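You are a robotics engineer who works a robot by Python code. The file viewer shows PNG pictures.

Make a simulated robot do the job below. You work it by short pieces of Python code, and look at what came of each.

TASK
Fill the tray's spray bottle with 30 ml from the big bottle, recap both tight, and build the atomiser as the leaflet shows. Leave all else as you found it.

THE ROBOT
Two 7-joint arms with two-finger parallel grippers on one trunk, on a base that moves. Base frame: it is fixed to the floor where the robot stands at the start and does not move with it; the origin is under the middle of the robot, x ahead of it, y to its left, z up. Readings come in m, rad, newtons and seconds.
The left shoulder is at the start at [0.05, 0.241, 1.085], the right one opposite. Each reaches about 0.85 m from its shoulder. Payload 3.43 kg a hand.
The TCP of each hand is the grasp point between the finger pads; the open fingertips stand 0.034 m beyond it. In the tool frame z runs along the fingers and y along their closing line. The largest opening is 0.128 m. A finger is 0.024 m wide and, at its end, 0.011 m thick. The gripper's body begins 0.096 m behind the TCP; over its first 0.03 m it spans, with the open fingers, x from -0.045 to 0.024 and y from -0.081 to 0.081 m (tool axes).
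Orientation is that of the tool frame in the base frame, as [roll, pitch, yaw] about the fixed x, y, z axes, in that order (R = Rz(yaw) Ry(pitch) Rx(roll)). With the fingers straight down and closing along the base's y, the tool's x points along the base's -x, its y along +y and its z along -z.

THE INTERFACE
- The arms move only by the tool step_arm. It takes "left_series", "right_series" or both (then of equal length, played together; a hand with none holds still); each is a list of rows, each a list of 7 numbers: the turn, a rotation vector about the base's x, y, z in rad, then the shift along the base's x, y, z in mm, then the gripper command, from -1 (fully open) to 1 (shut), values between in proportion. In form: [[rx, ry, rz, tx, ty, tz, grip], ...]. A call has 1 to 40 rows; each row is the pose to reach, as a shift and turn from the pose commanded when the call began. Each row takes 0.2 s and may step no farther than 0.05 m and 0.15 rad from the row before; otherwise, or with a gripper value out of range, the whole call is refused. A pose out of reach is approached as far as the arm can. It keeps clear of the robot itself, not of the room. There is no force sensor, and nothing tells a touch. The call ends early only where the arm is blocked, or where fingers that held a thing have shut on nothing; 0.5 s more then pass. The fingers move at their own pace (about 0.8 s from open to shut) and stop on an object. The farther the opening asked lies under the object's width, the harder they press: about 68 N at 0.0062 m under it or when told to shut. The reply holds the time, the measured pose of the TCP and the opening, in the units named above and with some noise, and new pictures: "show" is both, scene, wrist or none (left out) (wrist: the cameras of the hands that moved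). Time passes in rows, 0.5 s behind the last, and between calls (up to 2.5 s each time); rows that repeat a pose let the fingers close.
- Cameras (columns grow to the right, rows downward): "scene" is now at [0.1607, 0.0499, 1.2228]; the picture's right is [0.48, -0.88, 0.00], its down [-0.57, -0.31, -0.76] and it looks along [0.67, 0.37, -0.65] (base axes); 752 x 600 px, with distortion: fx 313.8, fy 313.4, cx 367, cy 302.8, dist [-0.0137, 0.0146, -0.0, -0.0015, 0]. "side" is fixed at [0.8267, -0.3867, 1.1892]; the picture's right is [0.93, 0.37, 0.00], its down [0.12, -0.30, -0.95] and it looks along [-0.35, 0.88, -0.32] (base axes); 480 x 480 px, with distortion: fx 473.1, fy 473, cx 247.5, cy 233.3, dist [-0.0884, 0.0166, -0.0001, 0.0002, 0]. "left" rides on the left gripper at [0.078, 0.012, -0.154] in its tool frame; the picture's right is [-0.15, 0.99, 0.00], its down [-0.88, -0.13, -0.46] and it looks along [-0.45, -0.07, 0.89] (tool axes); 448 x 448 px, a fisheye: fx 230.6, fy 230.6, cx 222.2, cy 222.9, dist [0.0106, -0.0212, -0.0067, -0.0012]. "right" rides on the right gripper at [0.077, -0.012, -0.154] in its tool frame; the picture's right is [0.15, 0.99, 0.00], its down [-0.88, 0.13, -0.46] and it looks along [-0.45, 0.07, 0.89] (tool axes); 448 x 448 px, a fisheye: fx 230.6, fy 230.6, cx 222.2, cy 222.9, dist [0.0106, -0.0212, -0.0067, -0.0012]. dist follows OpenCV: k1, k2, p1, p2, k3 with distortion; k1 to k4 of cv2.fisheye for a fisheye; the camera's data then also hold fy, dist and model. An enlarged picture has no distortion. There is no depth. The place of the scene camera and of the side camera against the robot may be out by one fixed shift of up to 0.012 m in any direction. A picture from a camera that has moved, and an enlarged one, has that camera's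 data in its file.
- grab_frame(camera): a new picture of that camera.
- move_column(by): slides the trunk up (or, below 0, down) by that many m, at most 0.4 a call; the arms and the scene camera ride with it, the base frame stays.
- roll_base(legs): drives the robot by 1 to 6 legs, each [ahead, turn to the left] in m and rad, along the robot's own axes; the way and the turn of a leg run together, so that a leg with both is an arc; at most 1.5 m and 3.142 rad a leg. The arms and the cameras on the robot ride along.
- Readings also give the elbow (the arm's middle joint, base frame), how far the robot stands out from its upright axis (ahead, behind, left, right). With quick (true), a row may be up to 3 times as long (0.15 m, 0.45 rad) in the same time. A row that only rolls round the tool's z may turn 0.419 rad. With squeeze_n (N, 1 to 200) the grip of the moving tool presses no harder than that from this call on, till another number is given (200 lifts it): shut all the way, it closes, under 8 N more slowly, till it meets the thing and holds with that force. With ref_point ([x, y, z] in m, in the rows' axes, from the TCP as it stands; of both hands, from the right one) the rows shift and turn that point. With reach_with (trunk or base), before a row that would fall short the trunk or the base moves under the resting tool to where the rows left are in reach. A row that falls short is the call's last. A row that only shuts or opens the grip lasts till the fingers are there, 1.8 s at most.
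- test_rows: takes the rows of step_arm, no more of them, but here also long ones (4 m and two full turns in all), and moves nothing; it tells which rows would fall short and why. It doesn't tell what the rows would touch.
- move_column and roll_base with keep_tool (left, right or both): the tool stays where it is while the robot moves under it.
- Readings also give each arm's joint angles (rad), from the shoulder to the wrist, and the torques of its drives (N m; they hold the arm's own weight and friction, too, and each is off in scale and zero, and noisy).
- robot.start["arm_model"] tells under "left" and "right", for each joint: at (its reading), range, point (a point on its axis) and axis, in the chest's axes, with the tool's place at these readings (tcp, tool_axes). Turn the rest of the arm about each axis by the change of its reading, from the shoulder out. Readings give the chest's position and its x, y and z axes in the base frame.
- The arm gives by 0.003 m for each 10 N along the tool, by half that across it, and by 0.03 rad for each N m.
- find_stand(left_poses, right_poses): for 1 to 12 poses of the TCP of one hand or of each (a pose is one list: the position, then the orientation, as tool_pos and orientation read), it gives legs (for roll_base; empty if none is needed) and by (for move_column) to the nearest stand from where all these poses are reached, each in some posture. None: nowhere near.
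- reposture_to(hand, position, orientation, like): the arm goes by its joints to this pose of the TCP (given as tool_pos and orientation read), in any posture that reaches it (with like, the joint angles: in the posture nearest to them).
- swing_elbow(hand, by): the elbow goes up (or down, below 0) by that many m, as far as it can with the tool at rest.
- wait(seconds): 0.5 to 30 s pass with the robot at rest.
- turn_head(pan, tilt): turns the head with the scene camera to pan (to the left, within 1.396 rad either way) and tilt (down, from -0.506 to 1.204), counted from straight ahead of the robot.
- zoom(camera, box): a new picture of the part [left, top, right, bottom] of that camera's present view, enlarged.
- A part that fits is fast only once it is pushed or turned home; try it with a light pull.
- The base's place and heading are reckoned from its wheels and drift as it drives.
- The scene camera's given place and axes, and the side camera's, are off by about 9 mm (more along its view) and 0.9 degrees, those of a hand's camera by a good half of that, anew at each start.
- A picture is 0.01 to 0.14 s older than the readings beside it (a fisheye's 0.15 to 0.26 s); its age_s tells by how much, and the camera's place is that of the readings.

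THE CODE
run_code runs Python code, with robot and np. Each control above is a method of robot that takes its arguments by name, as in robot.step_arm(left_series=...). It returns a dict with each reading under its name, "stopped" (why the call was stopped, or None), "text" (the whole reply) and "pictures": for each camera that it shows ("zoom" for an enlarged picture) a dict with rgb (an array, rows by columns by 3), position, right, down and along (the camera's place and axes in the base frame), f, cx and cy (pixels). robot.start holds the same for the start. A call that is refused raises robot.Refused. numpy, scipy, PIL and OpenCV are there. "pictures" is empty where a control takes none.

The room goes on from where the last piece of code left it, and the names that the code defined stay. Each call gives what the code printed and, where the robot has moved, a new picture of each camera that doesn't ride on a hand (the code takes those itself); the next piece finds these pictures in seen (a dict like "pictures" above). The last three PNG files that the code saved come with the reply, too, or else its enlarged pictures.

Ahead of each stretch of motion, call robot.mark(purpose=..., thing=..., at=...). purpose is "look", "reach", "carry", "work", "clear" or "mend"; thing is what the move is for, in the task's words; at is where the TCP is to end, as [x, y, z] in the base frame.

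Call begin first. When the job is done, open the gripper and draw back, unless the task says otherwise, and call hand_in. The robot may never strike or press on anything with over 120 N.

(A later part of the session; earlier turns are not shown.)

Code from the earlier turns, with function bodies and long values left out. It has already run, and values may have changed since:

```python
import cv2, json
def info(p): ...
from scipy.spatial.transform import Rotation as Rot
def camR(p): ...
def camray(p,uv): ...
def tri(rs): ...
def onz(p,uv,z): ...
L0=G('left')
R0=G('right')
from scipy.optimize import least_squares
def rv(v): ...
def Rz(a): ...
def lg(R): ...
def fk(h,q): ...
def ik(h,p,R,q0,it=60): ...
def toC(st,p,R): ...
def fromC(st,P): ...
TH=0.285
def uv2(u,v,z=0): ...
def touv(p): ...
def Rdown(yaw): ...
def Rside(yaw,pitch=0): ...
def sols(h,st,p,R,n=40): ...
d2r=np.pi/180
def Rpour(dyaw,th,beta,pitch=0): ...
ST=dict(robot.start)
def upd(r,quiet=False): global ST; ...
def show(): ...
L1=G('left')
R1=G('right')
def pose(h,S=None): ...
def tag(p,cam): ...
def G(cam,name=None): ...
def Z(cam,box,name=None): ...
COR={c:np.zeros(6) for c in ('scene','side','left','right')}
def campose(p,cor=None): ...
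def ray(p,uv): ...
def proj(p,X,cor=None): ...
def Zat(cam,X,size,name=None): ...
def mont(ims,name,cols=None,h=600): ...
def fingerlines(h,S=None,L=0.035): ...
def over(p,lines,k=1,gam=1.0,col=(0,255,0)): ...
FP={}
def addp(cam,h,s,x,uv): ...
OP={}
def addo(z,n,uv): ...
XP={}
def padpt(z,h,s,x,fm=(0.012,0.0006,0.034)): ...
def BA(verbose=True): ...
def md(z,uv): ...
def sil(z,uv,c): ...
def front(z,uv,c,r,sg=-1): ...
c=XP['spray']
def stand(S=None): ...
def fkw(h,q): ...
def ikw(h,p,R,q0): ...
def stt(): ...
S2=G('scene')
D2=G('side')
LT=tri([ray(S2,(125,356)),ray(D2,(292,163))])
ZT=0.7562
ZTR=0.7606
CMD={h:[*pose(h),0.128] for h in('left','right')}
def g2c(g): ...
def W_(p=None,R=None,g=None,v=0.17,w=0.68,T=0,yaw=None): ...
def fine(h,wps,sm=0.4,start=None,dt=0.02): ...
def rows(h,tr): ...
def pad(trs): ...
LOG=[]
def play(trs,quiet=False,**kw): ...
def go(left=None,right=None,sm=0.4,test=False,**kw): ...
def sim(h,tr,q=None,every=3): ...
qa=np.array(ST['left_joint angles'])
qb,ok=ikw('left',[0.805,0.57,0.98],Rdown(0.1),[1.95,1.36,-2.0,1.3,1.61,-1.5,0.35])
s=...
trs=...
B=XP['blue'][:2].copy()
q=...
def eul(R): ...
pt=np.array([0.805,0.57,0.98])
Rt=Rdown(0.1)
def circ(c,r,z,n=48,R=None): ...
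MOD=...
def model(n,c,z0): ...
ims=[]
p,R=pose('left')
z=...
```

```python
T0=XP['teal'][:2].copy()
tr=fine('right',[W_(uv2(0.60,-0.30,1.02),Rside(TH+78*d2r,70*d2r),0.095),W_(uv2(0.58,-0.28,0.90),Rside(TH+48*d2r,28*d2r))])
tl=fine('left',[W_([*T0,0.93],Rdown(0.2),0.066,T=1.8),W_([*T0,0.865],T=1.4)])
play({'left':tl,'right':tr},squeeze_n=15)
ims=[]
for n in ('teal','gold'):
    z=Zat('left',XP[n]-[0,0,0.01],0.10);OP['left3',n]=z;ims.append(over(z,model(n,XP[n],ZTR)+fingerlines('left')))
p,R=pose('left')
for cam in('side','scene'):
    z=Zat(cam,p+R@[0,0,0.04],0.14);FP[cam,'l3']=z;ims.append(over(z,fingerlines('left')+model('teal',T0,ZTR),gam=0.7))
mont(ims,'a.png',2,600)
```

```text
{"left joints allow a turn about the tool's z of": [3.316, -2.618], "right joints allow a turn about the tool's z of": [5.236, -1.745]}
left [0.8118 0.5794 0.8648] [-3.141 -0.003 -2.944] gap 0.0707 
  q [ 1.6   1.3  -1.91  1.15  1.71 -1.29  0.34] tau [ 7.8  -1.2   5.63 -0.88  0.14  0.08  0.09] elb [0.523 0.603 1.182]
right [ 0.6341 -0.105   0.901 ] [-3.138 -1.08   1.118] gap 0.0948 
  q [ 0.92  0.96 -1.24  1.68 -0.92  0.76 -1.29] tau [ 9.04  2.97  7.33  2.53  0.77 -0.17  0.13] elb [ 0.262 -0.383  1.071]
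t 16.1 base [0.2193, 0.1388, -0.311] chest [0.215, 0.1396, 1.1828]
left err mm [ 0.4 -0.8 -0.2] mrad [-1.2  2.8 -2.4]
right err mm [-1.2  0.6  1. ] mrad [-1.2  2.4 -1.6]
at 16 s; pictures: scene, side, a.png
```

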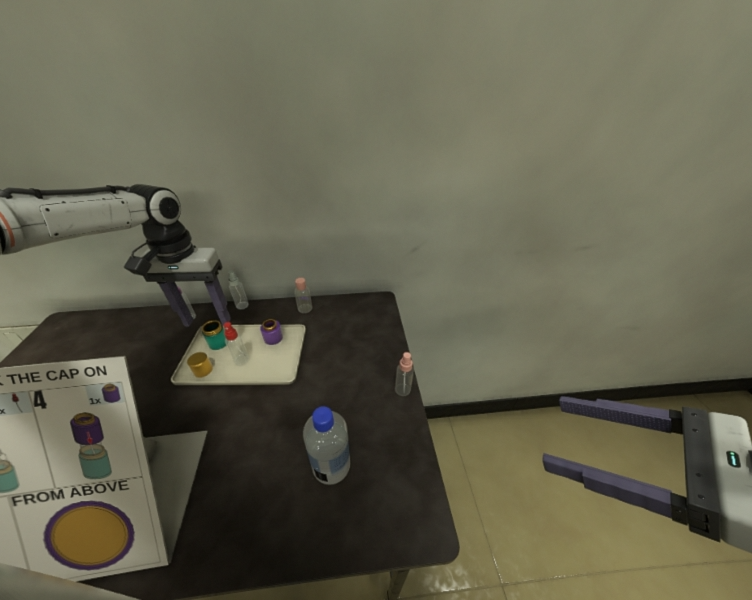

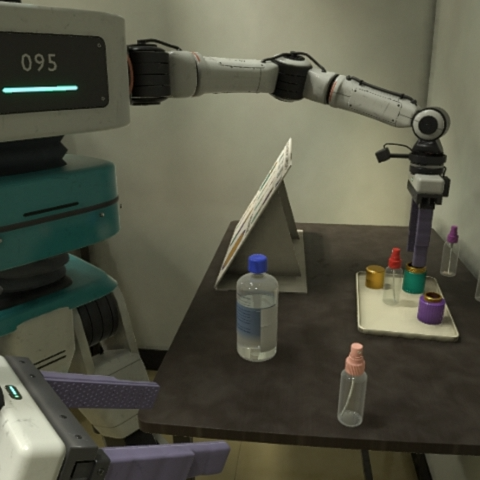

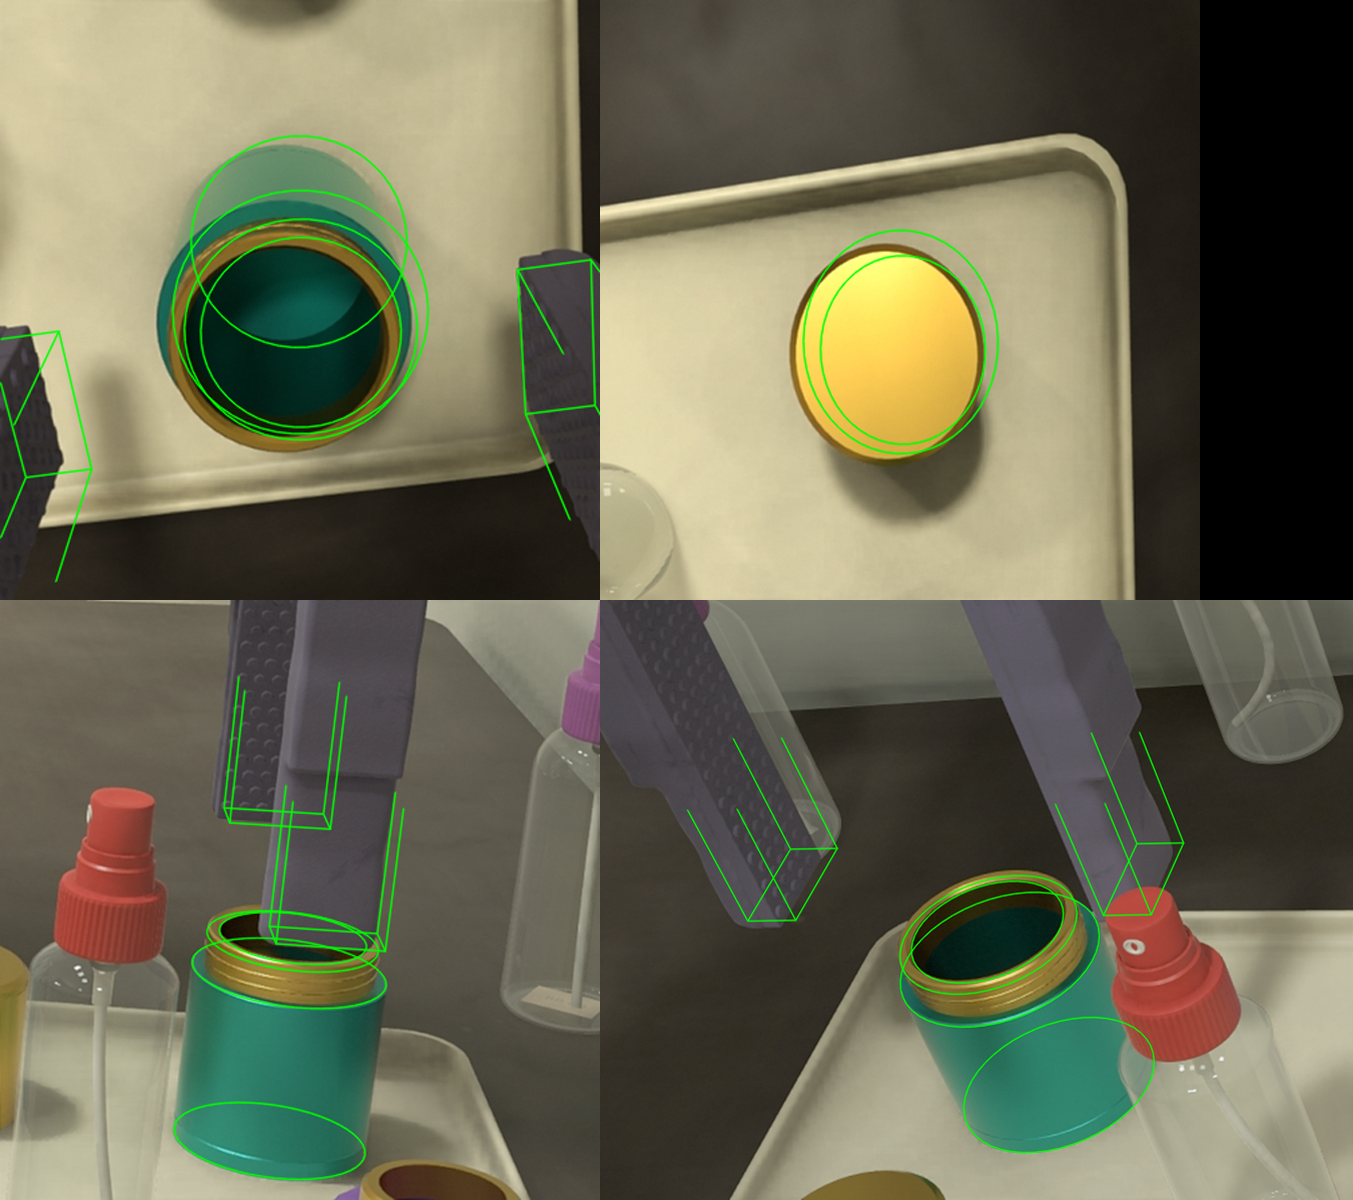

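```python
def rel(z):
    p,R=pose(z['cam'],z['st']);return ((z['position']-p)@R*1000).round(1),(lg(R.T@camR(z))*1000).round(1),z['age_s']
for z in (FP['hand','left',1],OP['left','teal'],OP['left2','teal'],OP['left3','teal'],G('left'),G('left'),FP['hand','right',1],OP['right','pink'],G('right')): print(z['cam'],z['position'],rel(z))
for z in (FP['scene','left',1],OP['scene','teal'],FP['scene','l2'],FP['scene','l3'],G('scene')): print(z['position'],z['right'],z['along'])
ims=[]
for n in ('teal','gold'):
    z=Zat('left',XP[n]-[0,0,0.01],0.11);OP['left3',n]=z;ims.append(over(z,model(n,XP[n],ZTR)+fingerlines('left')))
p,R=pose('left')
for cam in('side','scene'):
    z=Zat(cam,p+R@[0,0,0.04],0.14);FP[cam,'l3']=z;ims.append(over(z,fingerlines('left')+model('teal',T0,ZTR),gam=0.7))
mont(ims,'a.png',2,600)
p,R=pose('right');ims=[]
for cam in('side','scene','right'):
    z=Zat(cam,p+R@[0,0,0.025],0.14);FP[cam,'r3']=z;ims.append(over(z,fingerlines('right'),gam=0.7))
mont(ims,'b.png',3,600)
```

```text
left [0.6224 0.4455 1.2797] (array([  74.8,   12. , -154.7]), array([-349.5, -403.8, 1682.9]), 0.227)
left [0.6224 0.4455 1.2797] (array([  74.8,   12. , -154.7]), array([-349.5, -403.8, 1682.9]), 0.227)
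left [0.7279 0.5738 1.1345] (array([  74.9,   11.8, -154. ]), array([-349.7, -407.6, 1680.8]), 0.216)
left [0.7343 0.5747 1.0186] (array([  77.4,   10.5, -153.6]), array([-350.6, -410.1, 1680.1]), 0.201)
left [0.7343 0.5747 1.0186] (array([  77.4,   10.5, -153.6]), array([-350.6, -410.1, 1680.1]), 0.201)
left [0.7343 0.5747 1.0186] (array([  77.4,   10.5, -153.6]), array([-350.6, -410.1, 1680.1]), 0.201)
right [ 0.5772 -0.0126  1.2482] (array([  79.5,  -10.8, -152.6]), array([-390.8, -338.4, 1397.9]), 0.183)
right [ 0.5772 -0.0126  1.2482] (array([  79.5,  -10.8, -152.6]), array([-390.8, -338.4, 1397.9]), 0.183)
right [ 0.5815 -0.191   1.0406] (array([  75.8,  -10.2, -154.3]), array([-389.7, -336.5, 1395. ]), 0.19)
[0.3828 0.1388 1.3221] [ 0.1913 -0.9815  0.0002] [ 0.7462  0.1452 -0.6497]
[0.3828 0.1388 1.3221] [ 0.1913 -0.9815  0.0002] [ 0.7462  0.1452 -0.6497]
[0.3828 0.1385 1.3223] [ 0.1909 -0.9816  0.0001] [ 0.7463  0.1451 -0.6496]
[0.3828 0.1385 1.3223] [ 0.1909 -0.9816  0.0001] [ 0.7463  0.1451 -0.6496]
[0.3828 0.1385 1.3223] [ 0.1909 -0.9816  0.0001] [ 0.7463  0.1451 -0.6496]
at 16 s; pictures: a.png, b.png
```

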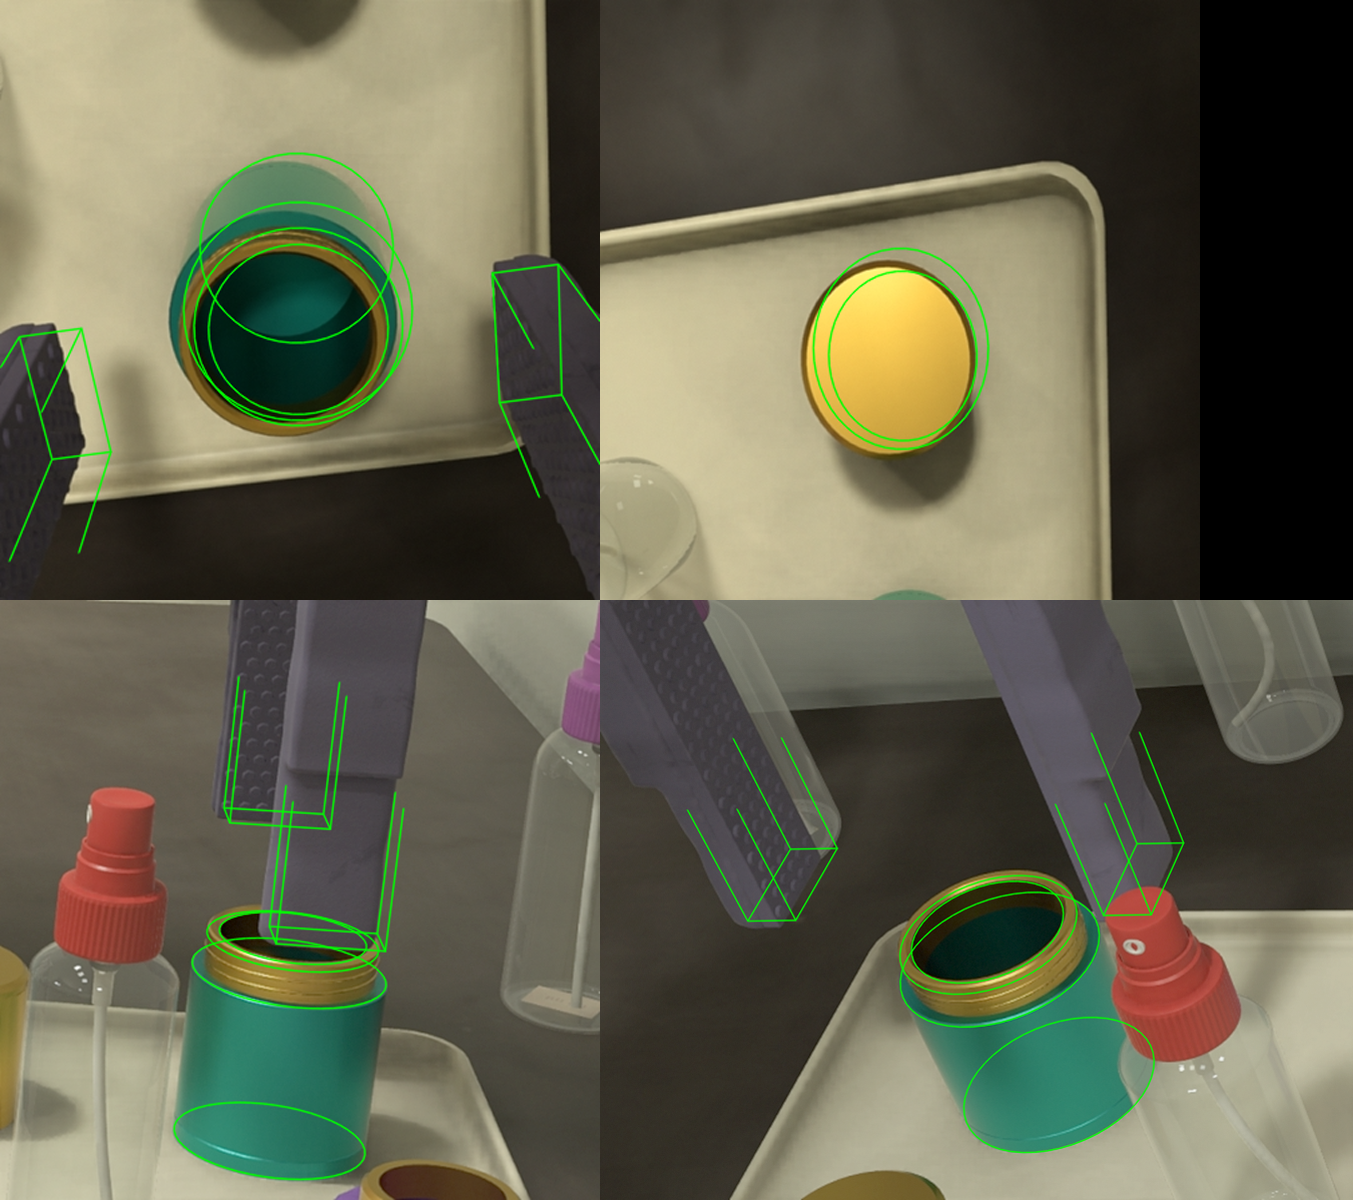

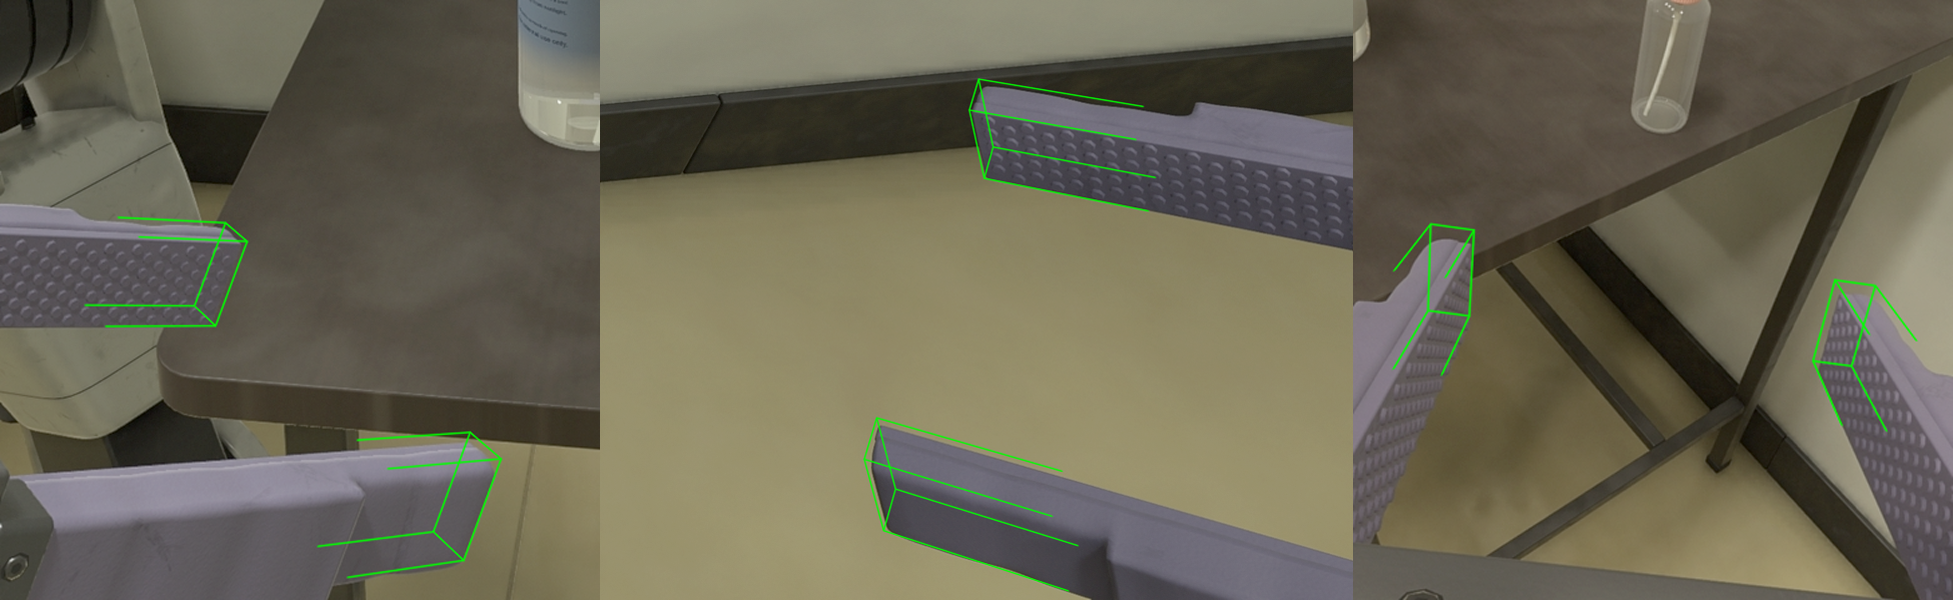

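```python
TC={}
for h in('left','right'):
    z=FP['hand',h,1];p,R=pose(h,z['st']);TC[h]=((z['position']-p)@R,R.T@camR(z))
def campose(p,cor=None):
    c=(cor or COR)[p['cam']] if 'cam' in p else np.zeros(6)
    if '_R' not in p: p['_R']=camR(p)
    o,R=np.array(p['position']),p['_R']
    if p.get('cam') in TC:
        if '_T' not in p: p['_T']=pose(p['cam'],p['st'])
        t,Rt=p['_T'];o,R=t+Rt@TC[p['cam']][0],Rt@TC[p['cam']][1]
    return o+R@c[:3],R@rv(c[3:])
for z in (L0,L1,R0,R1): print(z['position'],z['right'],z['along'])
ims=[over(OP['left2','teal'],model('teal',T0,ZTR)),over(OP['left2','spray'],model('spray',XP['spray'],ZTR)),over(OP['left3','teal'],model('teal',T0,ZTR)+fingerlines('left')),over(FP['right','r3'],fingerlines('right'))]
mont(ims,'a.png',2,600)
p,R=pose('left');ims=[]
for cam in('side','scene'):
  for s in(1,-1):
    z=Zat(cam,p+R@[0,s*0.04,0.025],0.05);FP[cam,'l3',s]=z;ims.append(over(z,fingerlines('left'),gam=0.7))
mont(ims,'b.png',2,600)
print(LOG[-1]['text'])
```

```text
[0.2943 0.4155 1.1796] [0.1447 0.9894 0.0002] [ 0.4515 -0.0658 -0.8899]
[0.2938 0.4149 1.2782] [0.1459 0.9893 0.0002] [ 0.4501 -0.0662 -0.8905]
[ 0.3933 -0.0349  1.1487] [-0.1464  0.9892  0.0014] [ 0.451   0.068  -0.8899]
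[ 0.3922 -0.0357  1.2472] [-0.1452  0.9894  0.0002] [ 0.4505  0.0663 -0.8903]
time: 16.1
left_tool_pos: [0.8118, 0.5794, 0.8648]
left_orientation: [-3.141, -0.003, -2.944]
left_finger_gap: 0.0707
left_joint angles: [1.599, 1.299, -1.906, 1.154, 1.709, -1.293, 0.342]
left_joint torques: [7.8, -1.2, 5.63, -0.88, 0.14, 0.08, 0.09]
left_elbow: [0.5228, 0.6027, 1.1816]
right_tool_pos: [0.6341, -0.105, 0.901]
right_orientation: [-3.138, -1.08, 1.118]
right_finger_gap: 0.0948
right_joint angles: [0.916, 0.958, -1.239, 1.676, -0.918, 0.763, -1.292]
right_joint torques: [9.04, 2.97, 7.33, 2.53, 0.77, -0.17, 0.13]
right_elbow: [0.262, -0.3827, 1.0706]
left joints allow a turn about the tool's z of: [3.316, -2.618]
right joints allow a turn about the tool's z of: [5.236, -1.745]
trunk travel left (down, up): [-0.355, 0.046]
robot x, y, heading: [0.2193, 0.1388, -0.311]
stands out: [0.539, 0.28, 0.67, 0.553]
chest position: [0.215, 0.1396, 1.1828]
chest axes: [[0.9521, -0.3059, 0.0], [0.3059, 0.9521, -0.0001], [0.0, 0.0001, 1.0]]
head pan, tilt: [0.503, 0.707]
at 16 s; pictures: a.png, b.png
```

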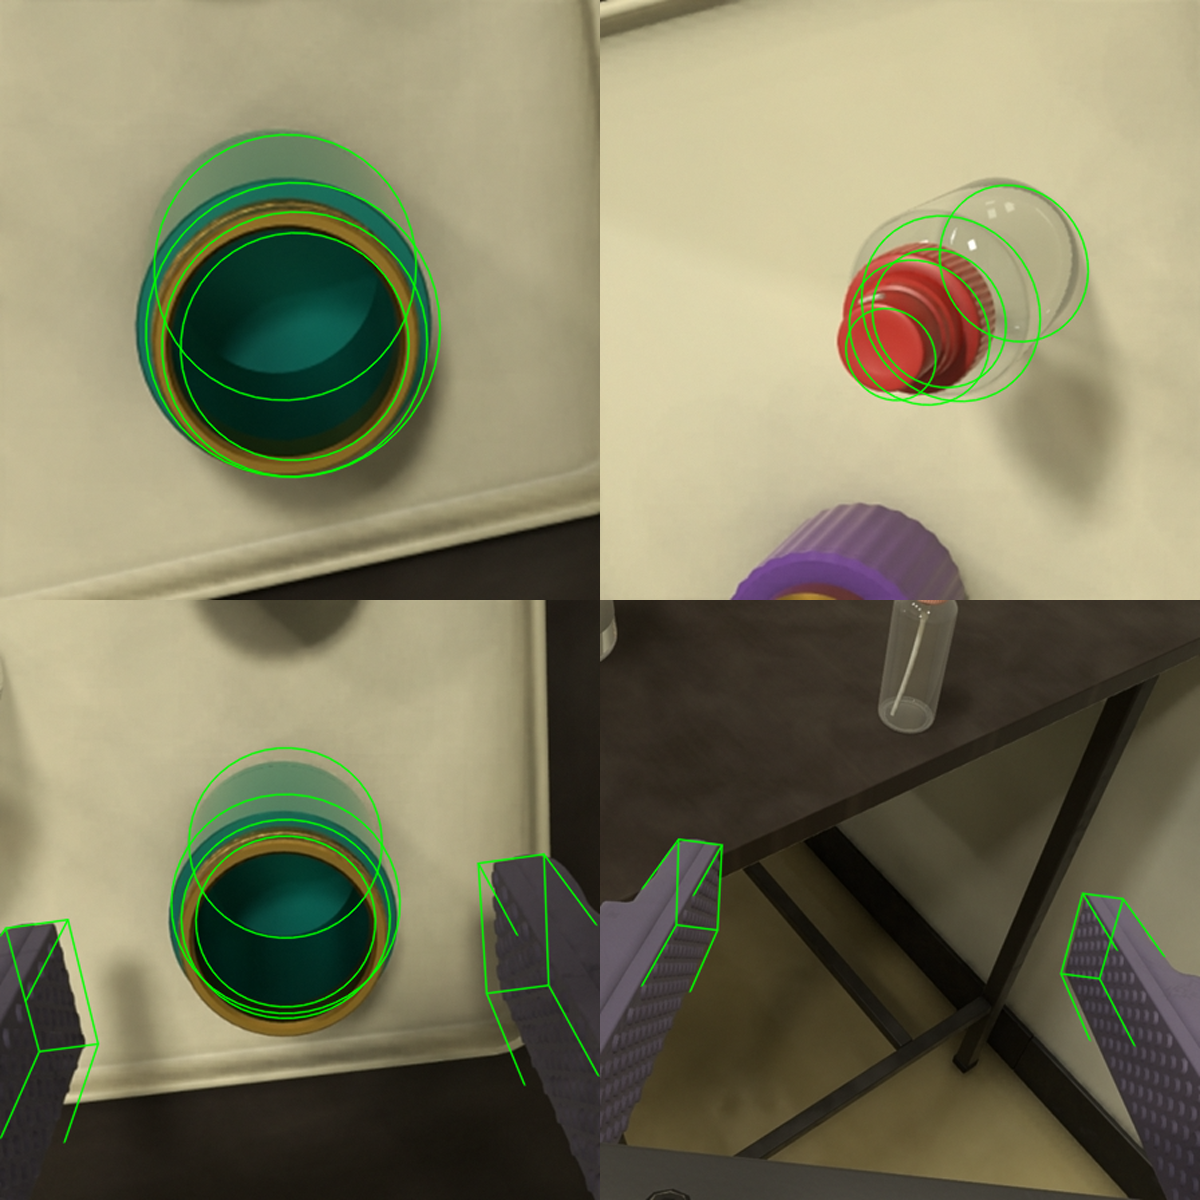

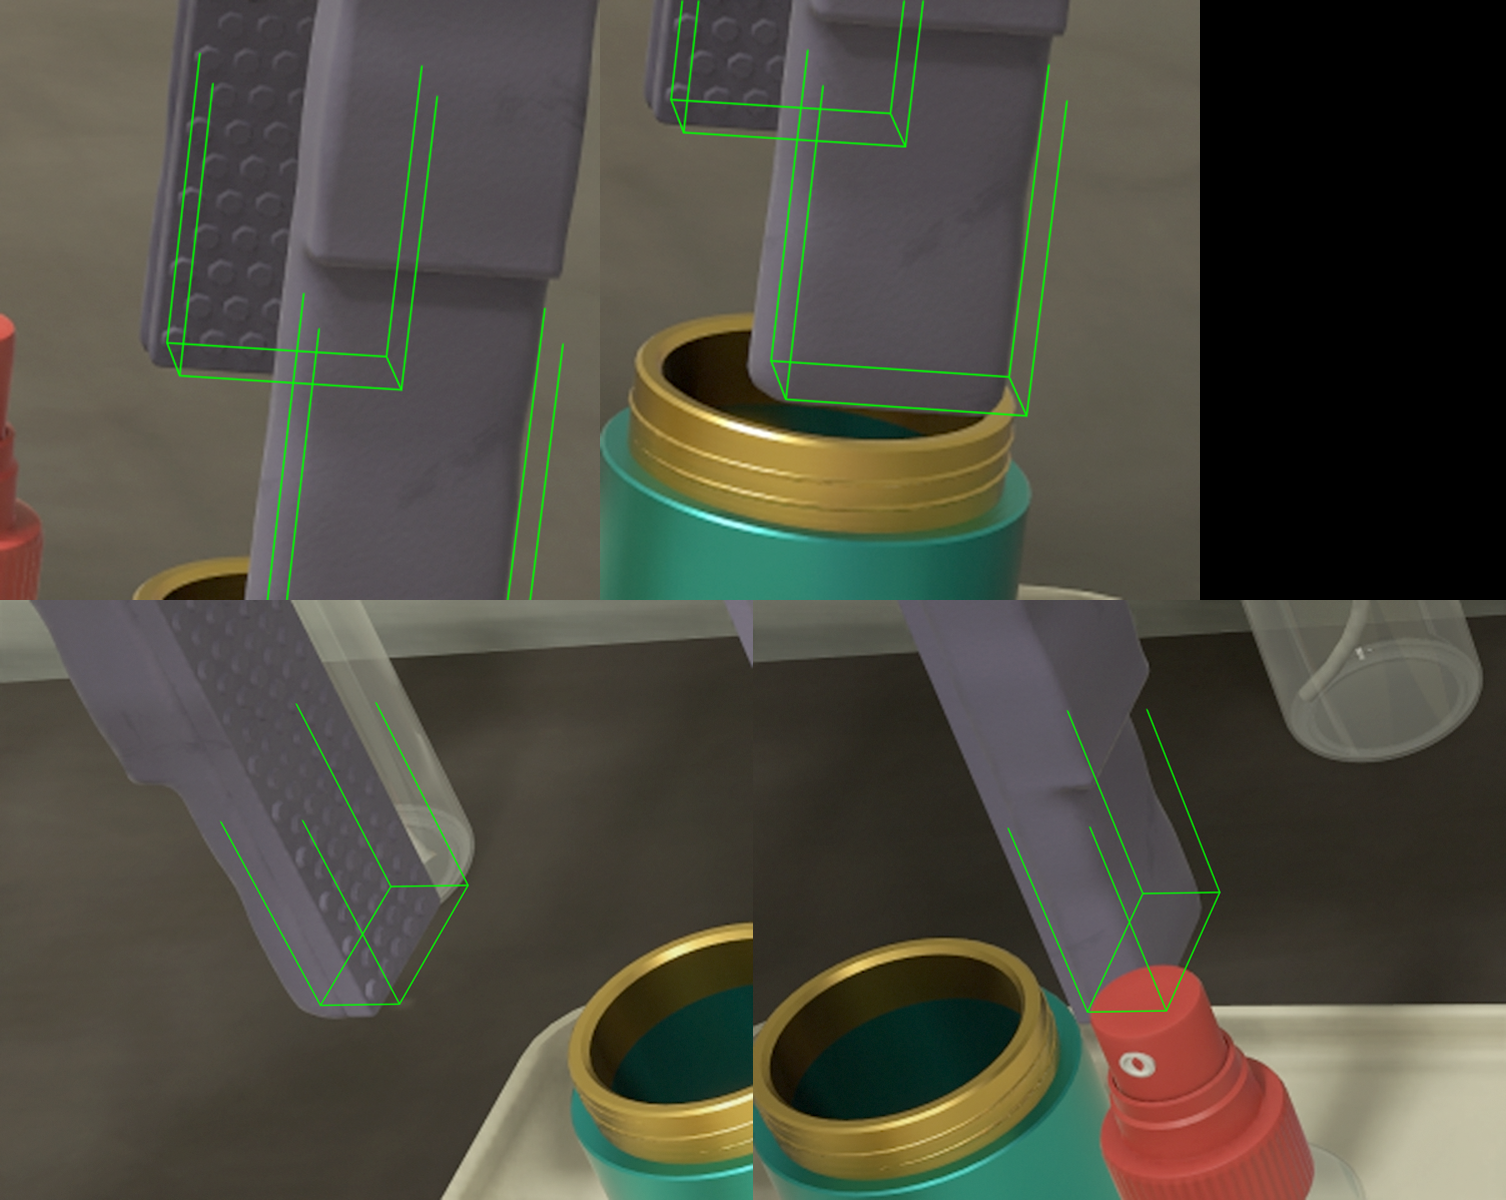

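```python
from scipy.ndimage import map_coordinates
SH={'teal':dict(c=[(0.02235,0.0003,0.0445),(0.0197,0.0447,0.0533)],r=[(0.0169,0.0538)]),
 'purple':dict(c=[(0.0227,0.0,0.0380),(0.016,0.0387,0.0460)],r=[(0.013,0.0467)]),
 'gold':dict(c=[(0.0193,0.0002,0.0383)],r=[]),
 'spray':dict(c=[(0.0162,0.001,0.066),(0.01175,0.0759,0.0912),(0.0069,0.100,0.1105)],r=[],no=[(0,1),(2,0)]),
 'pump':dict(c=[(0.01175,0.0,0.0153),(0.0069,0.0241,0.0346)],r=[],no=[(1,0)]),
 'blue':dict(c=[(0.0142,0.0,0.0198)],r=[]),
 'bigbody':dict(c=[(0.0322,0.004,0.122)],r=[],no=[(0,1),(0,0)])}
def infinger(X,h,S,off=0,m=0.0015):
    p,R=pose(h,S);Y=(X-p-off)@R;g=S[h+'_finger_gap']/2;ay=np.abs(Y[...,1]);zz=Y[...,2]
    return ((np.abs(Y[...,0])<.012+m)&(ay>g-m)&(ay<g+np.where(zz>-0.001,.011,.02)+m)&(zz<.034+m)&(zz>-.1))|((zz<-.096)&(zz>-.126)&(ay<.083)&(Y[...,0]>-.045)&(Y[...,0]<.024))
OFF={'left':np.zeros(3),'right':np.zeros(3)}
def along_ray(X,o,t0=0.001):
    D=o-X;L=np.linalg.norm(D,axis=1,keepdims=True);ts=np.r_[np.arange(t0,0.08,0.001),np.arange(0.08,0.25,0.004)]
    return X[:,None]+(D/L)[:,None]*np.minimum(ts[None],L*0.9)[...,None]
def cyl_samples(sh,t,R,pic):
    o=campose(pic)[0];ob=(o-t)@R;Ps=[];Ts=[];ph=np.arctan2(ob[1],ob[0]);D=np.hypot(*ob[:2])
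    def ring(r,z,a): Ps.append(np.c_[r*np.cos(a),r*np.sin(a),np.full(len(a),z)]);Ts.append(np.c_[-np.sin(a),np.cos(a),0*a])
    for i,(r,z0,z1) in enumerate(sh['c']):
        a=np.linspace(0,2*np.pi,max(16,int(r*3000)),endpoint=False);fr=np.cos(a-ph)*D>r
        if (i,0) not in sh.get('no',[]): ring(r,z0,a[fr!=(ob[2]<z0)])
        if (i,1) not in sh.get('no',[]): ring(r,z1,a[fr!=(ob[2]>z1)])
        if D>r:
            zz=np.linspace(z0+.001,z1-.001,max(3,int((z1-z0)*500*D/np.linalg.norm(ob))))
            for s in(-1,1):
                b=ph+s*np.arccos(r/D);Ps.append(np.c_[0*zz+r*np.cos(b),0*zz+r*np.sin(b),zz]);Ts.append(np.tile([0,0,1.],(len(zz),1)))
    for r,z in sh['r']: ring(r,z,np.linspace(0,2*np.pi,max(24,int(r*3000)),endpoint=False))
    P=np.vstack(Ps);T=np.vstack(Ts);Y=along_ray(P,ob);occ=np.zeros(len(P),bool);rr=np.hypot(Y[...,0],Y[...,1])
    for r,z0,z1 in sh['c']+sh.get('occ',[]): occ|=((rr<r-.0003)&(Y[...,2]>z0+.0003)&(Y[...,2]<z1-.0003)).any(1)
    Yw=Y@R.T+t
    for h in OFF: occ|=infinger(Yw,h,pic['st'],0 if pic['cam']==h else OFF[h]).any(1)
    return P[~occ],T[~occ]
def fing_samples(h,t,R,pic):
    o=campose(pic)[0];ob=(o-t)@R;g=pic['st'][h+'_finger_gap']/2;Ps=[];Ts=[]
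    for s in(-1,1):
        V=np.array([[x,s*(g+y),z] for x,y,z1 in[(-.0118,.001,.034),(.0118,.001,.034),(.0116,.009,.0335),(.009,.0112,.0325),(-.009,.0112,.0325),(-.0116,.009,.0335)] for z in(z1,-0.06)])
        hull=cv2.convexHull(proj(pic,V@R.T+t).astype(np.float32),returnPoints=False).ravel()
        for i,j in zip(hull,np.roll(hull,-1)):
            if i%2 and j%2: continue
            L=np.linalg.norm(V[j]-V[i])
            if L<.006: continue
            ss=np.linspace(.0015/L,1-.0015/L,int(L*600));Q=V[i]+ss[:,None]*(V[j]-V[i])
            Q=Q[Q[:,2]>(-0.02 if max(i,j)<4 else 0.02)];Ps.append(Q);Ts.append(np.tile((V[j]-V[i])/L,(len(Q),1)))
    P=np.vstack(Ps);T=np.vstack(Ts);Yw=along_ray(P,ob,0.004)@R.T+t;oh='left' if h=='right' else 'right'
    occ=infinger(Yw,h,pic['st'],t-pose(h,pic['st'])[0],-0.0012).any(1)|infinger(Yw,oh,pic['st'],OFF[oh]).any(1)
    return P[~occ],T[~occ]
def efit(samp,t,R,pics,dof=(0,1,2),wins=(4,2.5,1.2,0.8),prior=None):
    t=np.array(t,float);R=np.array(R);dof=list(dof);t00=t.copy();R00=R.copy()
    pr=np.array(prior or [.005]*3+[.05]*3)
    for w in wins:
        M=[]
        for pic in pics:
            if '_f' not in pic: pic['_f']=cv2.GaussianBlur(np.sqrt(pic['rgb'].astype(np.float32)),(0,0),1.0)
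            P,T=samp(t,R,pic)
            if len(P)==0: continue
            X=P@R.T+t;uv=proj(pic,X);tn=proj(pic,X+1e-4*T@R.T)-uv;tn/=np.linalg.norm(tn,axis=1,keepdims=True)+1e-12;n=tn[:,::-1]*[1,-1]
            o,Rc=campose(pic);sc=pic['f']/((t-o)@Rc[:,2])/1000;H,Wd=pic['rgb'].shape[:2]
            k=(uv[:,0]>5)&(uv[:,0]<Wd-5)&(uv[:,1]>5)&(uv[:,1]<H-5);P,uv,n=P[k],uv[k],n[k]
            if len(P)==0: continue
            ss=np.arange(-w*sc-1,w*sc+1.01,0.5);Q=uv[:,None]+n[:,None]*ss[None,:,None]
            I=np.stack([map_coordinates(pic['_f'][...,c],[Q[...,1],Q[...,0]],order=1,mode='nearest') for c in range(3)],-1)
            dI=np.gradient(I,axis=1);mu=dI.mean(-1,keepdims=True);gr=np.sqrt(mu[...,0]**2+3*((dI-mu)**2).sum(-1))
            j=(gr*np.exp(-.5*(ss/(w*sc))**2)).argmax(1);st=gr[np.arange(len(j)),j];k=(st>0.025)&(j>0)&(j<len(ss)-1)
            M.append((pic,P[k],Q[np.arange(len(j)),j][k],n[k],sc,np.clip(st[k]/0.12,0.3,1)))
        def ap(x):
            y=np.zeros(6);y[dof]=x;return t+y[:3],rv(y[3:])@R
        def f(x):
            tt,RR=ap(x);return np.concatenate([((proj(pic,P@RR.T+tt)-q)*n).sum(1)/sc*wt for pic,P,q,n,sc,wt in M]+[np.r_[tt-t00,lg(RR@R00.T)]/pr*0.3])
        s=least_squares(f,np.zeros(len(dof)),x_scale=np.array([1e-3]*3+[1e-2]*3)[dof],loss='soft_l1' if w>2 else 'cauchy',f_scale=max(w/8,0.15));t,R=ap(s.x)
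    ims=[]
    for pic,P,q,n,sc,wt in M:
        im=over(pic,[],1,0.7)
        for a in proj(pic,P@R.T+t): cv2.circle(im,tuple(np.round(a*16).astype(int).tolist()),14,(0,255,0),-1,cv2.LINE_AA,4)
        ims.append(im)
    return t,R,ims,(round(float(np.median(np.abs(s.fun))),2),[len(m[1]) for m in M])
def fitobj(n,t,pics,dof=(0,1),R=np.eye(3),**kw): return efit(lambda t,R,p:cyl_samples(SH[n],t,R,p),t,R,pics,dof,**kw)
def fithand(h,pics=None,**kw):
    p,R=pose(h);pics=pics or [Zat(c,p+R@[0,0,0.015],ST[h+'_finger_gap']+0.06) for c in('side','scene')]
    t,_,ims,q=efit(lambda t,R,pc:fing_samples(h,t,R,pc),p,R,pics,**kw);OFF[h]=t-p
    print(h,'true',t,'true-read',((t-p)*1000).round(1),'true-cmd',((t-CMD[h][0])*1000).round(1),q);return t,ims
t,i1=fithand('left');t,i2=fithand('right')
ims=[]
POS={}
for n in('teal','purple','gold','spray'):
    t,R,im,q=fitobj(n,[*XP[n][:2],ZTR],[OP['side',n],OP['scene',n]],(0,1,2));print(n,t,q);ims+=im;POS[n]=t
t,R,im,q=fitobj('blue',[*B,0.9014],[OP['side','blue'],OP['scene','blue']],(0,1,2));print('blue',t,q);ims+=im;POS['blue']=t
t,R,im,q=fitobj('teal',[*T0,ZTR],[OP['left3','teal']]);print('hand',t,q)
mont(i1+i2+im,'a.png',3,500);mont(ims,'b.png',4,420)
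```

```text
left true [0.8092 0.5808 0.8642] true-read [-2.6  1.4 -0.6] true-cmd [-2.2  0.6 -0.8] (0.09, [73, 94])
right true [ 0.6342 -0.1057  0.9   ] true-read [ 0.1 -0.7 -1. ] true-cmd [-1.1 -0.1  0. ] (0.21, [108, 105])
teal [0.8114 0.5804 0.7606] (0.15, [196, 189])
purple [0.8495 0.4592 0.7609] (0.15, [177, 177])
gold [0.7322 0.5712 0.7606] (0.07, [91, 83])
spray [0.7738 0.5023 0.7611] (0.19, [146, 121])
blue [0.5921 0.2442 0.9014] (0.13, [60, 50])
hand [0.8119 0.5802 0.7606] (0.36, [168])
at 16 s; pictures: a.png, b.png
```

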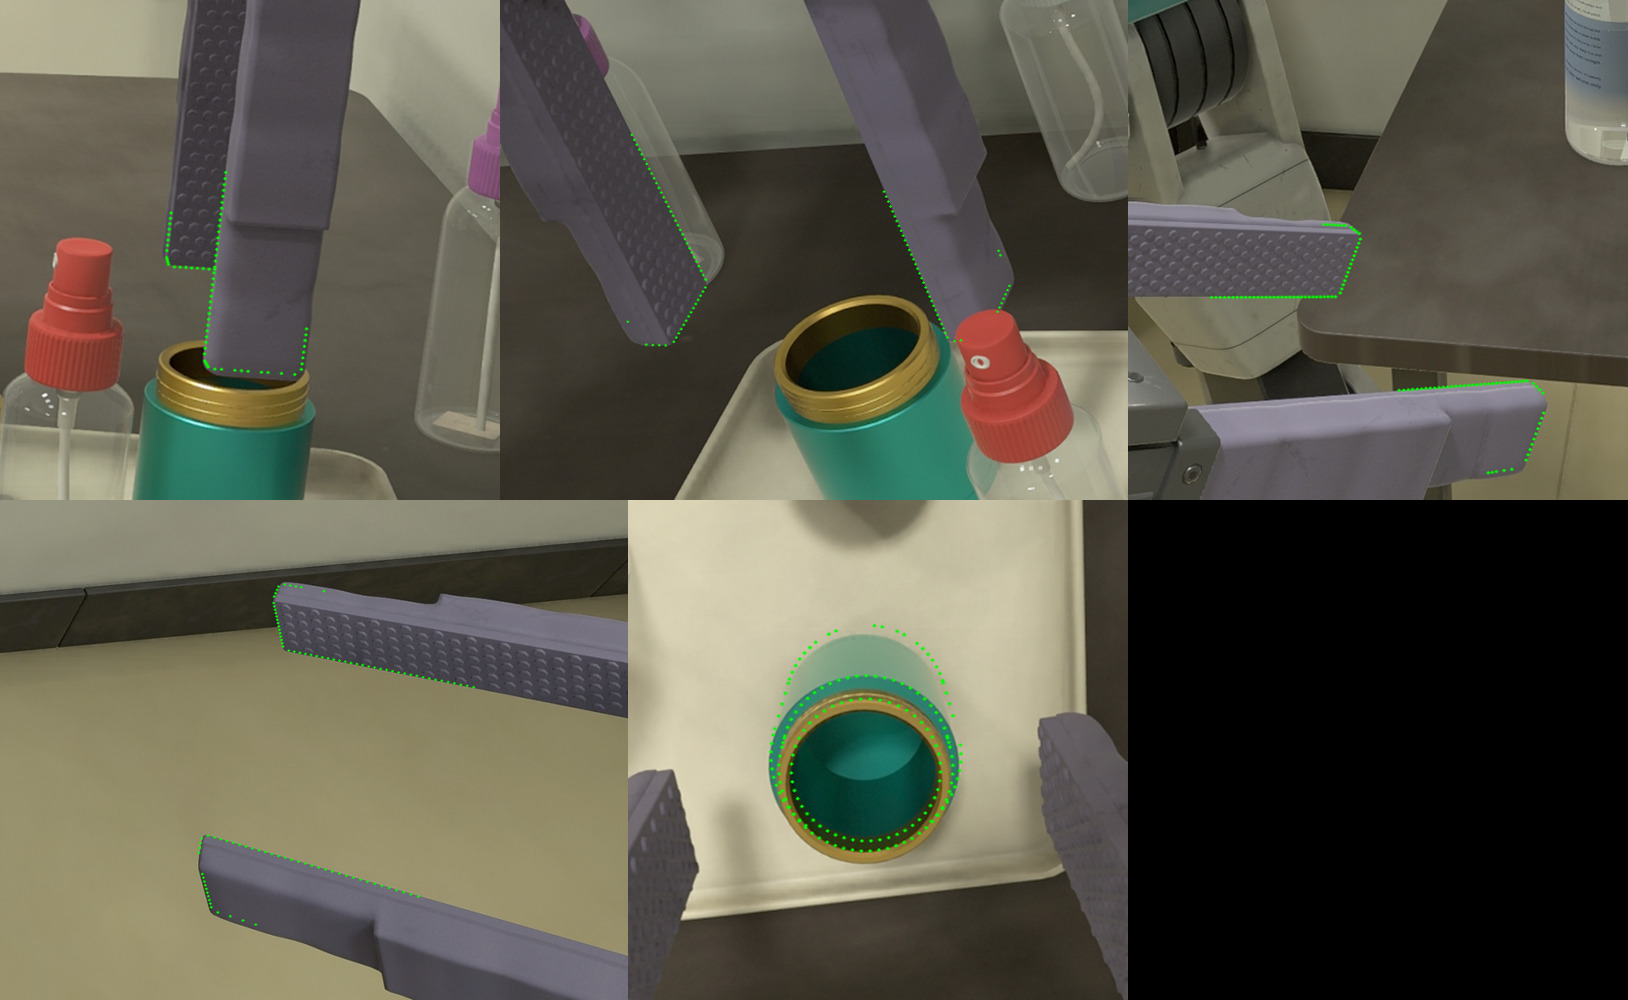

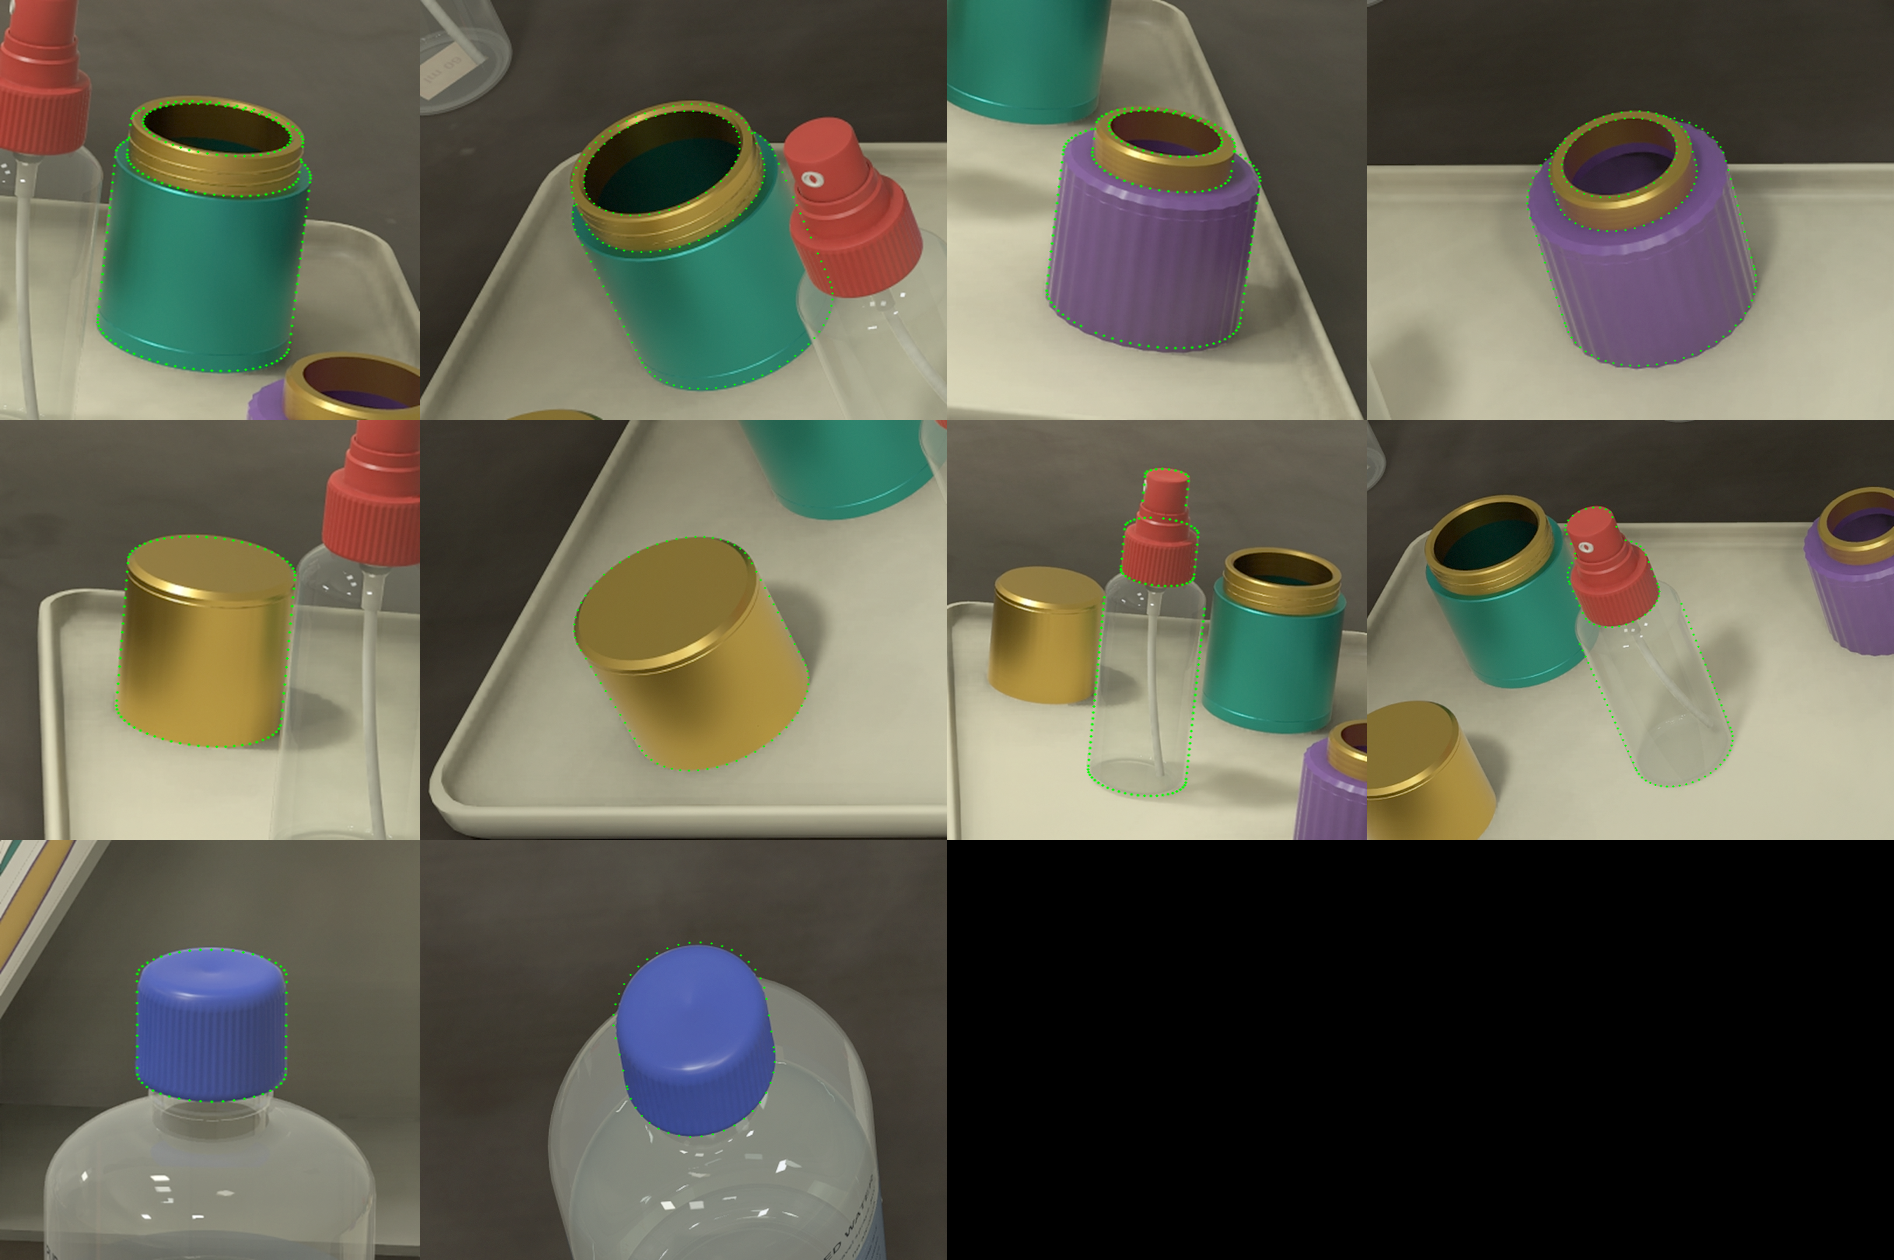

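```python
def box(x,y,z,s=0.004):
    ax=[np.linspace(a,b,max(2,int(abs(b-a)/s)+1)) for a,b in(x,y,z)];return np.stack(np.meshgrid(*ax),-1).reshape(-1,3)
def cloud(g):
    g=g/2;L=[]
    for s in(-1,1): L+=[box((-.012,.012),(s*g,s*(g+.011)),(0,.034)),box((-.012,.012),(s*g,s*(g+.02)),(-.096,0))]
    L+=[box((-.045,.024),(-.083,.083),(-.126,-.096),.008),box((-.05,.04),(-.09,.09),(-.165,-.126),.008),box((-.05,.05),(-.05,.05),(-.29,-.165),.012),box((.055,.11),(-.04,.04),(-.2,-.135),.01)]
    return np.vstack(L)
def dcyl(X,c,r,h): 
    a=np.hypot(X[:,0]-c[0],X[:,1]-c[1])-r;b=X[:,2]-ZT-h;return np.where((a<0)&(b<0),np.maximum(a,b),np.hypot(np.maximum(a,0),np.maximum(b,0))).min().round(3)
def bigcloud():
    return np.vstack([circ((0,0),0.0322,z,24) for z in np.arange(0,0.13,0.005)])
PINK=XP['pink'][:2];B=POS['blue'][:2].copy()
def clear(X,Wp,W2p): return dict(table=(X[(touv(X)[:,0]>.49)&(touv(X)[:,1]>-.116),2].min()-ZT).round(3),teal=dcyl(X,W2p,.0224,.054),spray=dcyl(X,Wp,.0162,.09),pink=dcyl(X,PINK,.0162,.111),big=dcyl(X,B,.0322,.165))
def fmt(d): return {k:float(v) for k,v in d.items()}
def pourpose(lip,dyaw,th,beta,pitch=28*d2r,hg=0.075,hl=0.163,rl=0.011):
    d=np.array([np.cos(dyaw),np.sin(dyaw),0]);Rb=rv(np.cross([0,0,1],d)*th);o=lip-Rb@(d*rl+[0,0,hl])
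    return o+Rb@[0,0,hg],Rb@Rside(dyaw+np.pi/2-beta,pitch),o,Rb
for Wp,W2p in[(uv2(.69,-.04),uv2(.56,-.055)),(uv2(.695,-.035),uv2(.555,-.058)),(uv2(.70,-.03),uv2(.565,-.06))]:
    print(touv(Wp),touv(W2p))
    print(' big',fmt(clear(cloud(.095)@Rside(TH+45*d2r,28*d2r).T+[*B,ZT+.075],Wp,W2p)))
    R=Rside(TH+64*d2r,10*d2r);print(' W',fmt(clear(cloud(.06)@R.T+Wp+[0,0,ZT+.066]-R[:,2]*.018,Wp,W2p)))
    for dy,be in[(-30,45),(-30,35),(-20,40),(-45,40)]:
        p,R,o,Rb=pourpose(Wp+[0,0,ZT+.096],TH+dy*d2r,82*d2r,be*d2r)
        print(' pour',dy,be,fmt(clear(cloud(.0644)@R.T+p,Wp,W2p)),'bottle',fmt(clear(bigcloud()@Rb.T+o,Wp,W2p)))
```

```text
[ 0.69 -0.04  0.  ] [ 0.56  -0.055  0.   ]
 big {'table': 0.048, 'teal': 0.029, 'spray': 0.03, 'pink': 0.117, 'big': 0.015}
 W {'table': 0.041, 'teal': 0.032, 'spray': 0.014, 'pink': 0.028, 'big': 0.045}
 pour -30 45 {'table': 0.039, 'teal': 0.017, 'spray': 0.057, 'pink': 0.068, 'big': -0.02} bottle {'table': 0.052, 'teal': 0.035, 'spray': 0.018, 'pink': 0.11, 'big': 0.002}
 pour -30 35 {'table': 0.039, 'teal': 0.017, 'spray': 0.055, 'pink': 0.066, 'big': -0.019} bottle {'table': 0.052, 'teal': 0.035, 'spray': 0.018, 'pink': 0.11, 'big': 0.002}
 pour -20 40 {'table': 0.038, 'teal': 0.009, 'spray': 0.056, 'pink': 0.055, 'big': -0.003} bottle {'table': 0.052, 'teal': 0.019, 'spray': 0.019, 'pink': 0.109, 'big': 0.019}
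 pour -45 40 {'table': 0.038, 'teal': 0.031, 'spray': 0.056, 'pink': 0.083, 'big': -0.031} bottle {'table': 0.052, 'teal': 0.058, 'spray': 0.018, 'pink': 0.106, 'big': -0.026}
[ 0.695 -0.035  0.   ] [ 0.555 -0.058  0.   ]
 big {'table': 0.048, 'teal': 0.032, 'spray': 0.03, 'pink': 0.117, 'big': 0.015}
 W {'table': 0.041, 'teal': 0.026, 'spray': 0.014, 'pink': 0.024, 'big': 0.043}
 pour -30 45 {'table': 0.039, 'teal': 0.028, 'spray': 0.057, 'pink': 0.063, 'big': -0.026} bottle {'table': 0.052, 'teal': 0.045, 'spray': 0.018, 'pink': 0.108, 'big': -0.004}
 pour -30 35 {'table': 0.039, 'teal': 0.027, 'spray': 0.055, 'pink': 0.06, 'big': -0.024} bottle {'table': 0.052, 'teal': 0.045, 'spray': 0.018, 'pink': 0.108, 'big': -0.004}
 pour -20 40 {'table': 0.038, 'teal': 0.021, 'spray': 0.056, 'pink': 0.049, 'big': -0.01} bottle {'table': 0.052, 'teal': 0.027, 'spray': 0.019, 'pink': 0.107, 'big': 0.012}
 pour -45 40 {'table': 0.038, 'teal': 0.04, 'spray': 0.056, 'pink': 0.078, 'big': -0.03} bottle {'table': 0.052, 'teal': 0.069, 'spray': 0.018, 'pink': 0.106, 'big': -0.031}
[ 0.7  -0.03  0.  ] [ 0.565 -0.06   0.   ]
 big {'table': 0.048, 'teal': 0.029, 'spray': 0.03, 'pink': 0.117, 'big': 0.015}
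 W {'table': 0.041, 'teal': 0.018, 'spray': 0.014, 'pink': 0.02, 'big': 0.04}
 pour -30 45 {'table': 0.039, 'teal': 0.028, 'spray': 0.057, 'pink': 0.057, 'big': -0.031} bottle {'table': 0.052, 'teal': 0.049, 'spray': 0.018, 'pink': 0.106, 'big': -0.011}
 pour -30 35 {'table': 0.039, 'teal': 0.026, 'spray': 0.055, 'pink': 0.054, 'big': -0.03} bottle {'table': 0.052, 'teal': 0.049, 'spray': 0.018, 'pink': 0.106, 'big': -0.011}
 pour -20 40 {'table': 0.038, 'teal': 0.02, 'spray': 0.056, 'pink': 0.043, 'big': -0.017} bottle {'table': 0.052, 'teal': 0.031, 'spray': 0.019, 'pink': 0.104, 'big': 0.006}
 pour -45 40 {'table': 0.038, 'teal': 0.039, 'spray': 0.056, 'pink': 0.073, 'big': -0.027} bottle {'table': 0.052, 'teal': 0.071, 'spray': 0.018, 'pink': 0.105, 'big': -0.03}
at 16 s; pictures: none, as the robot has not moved
```

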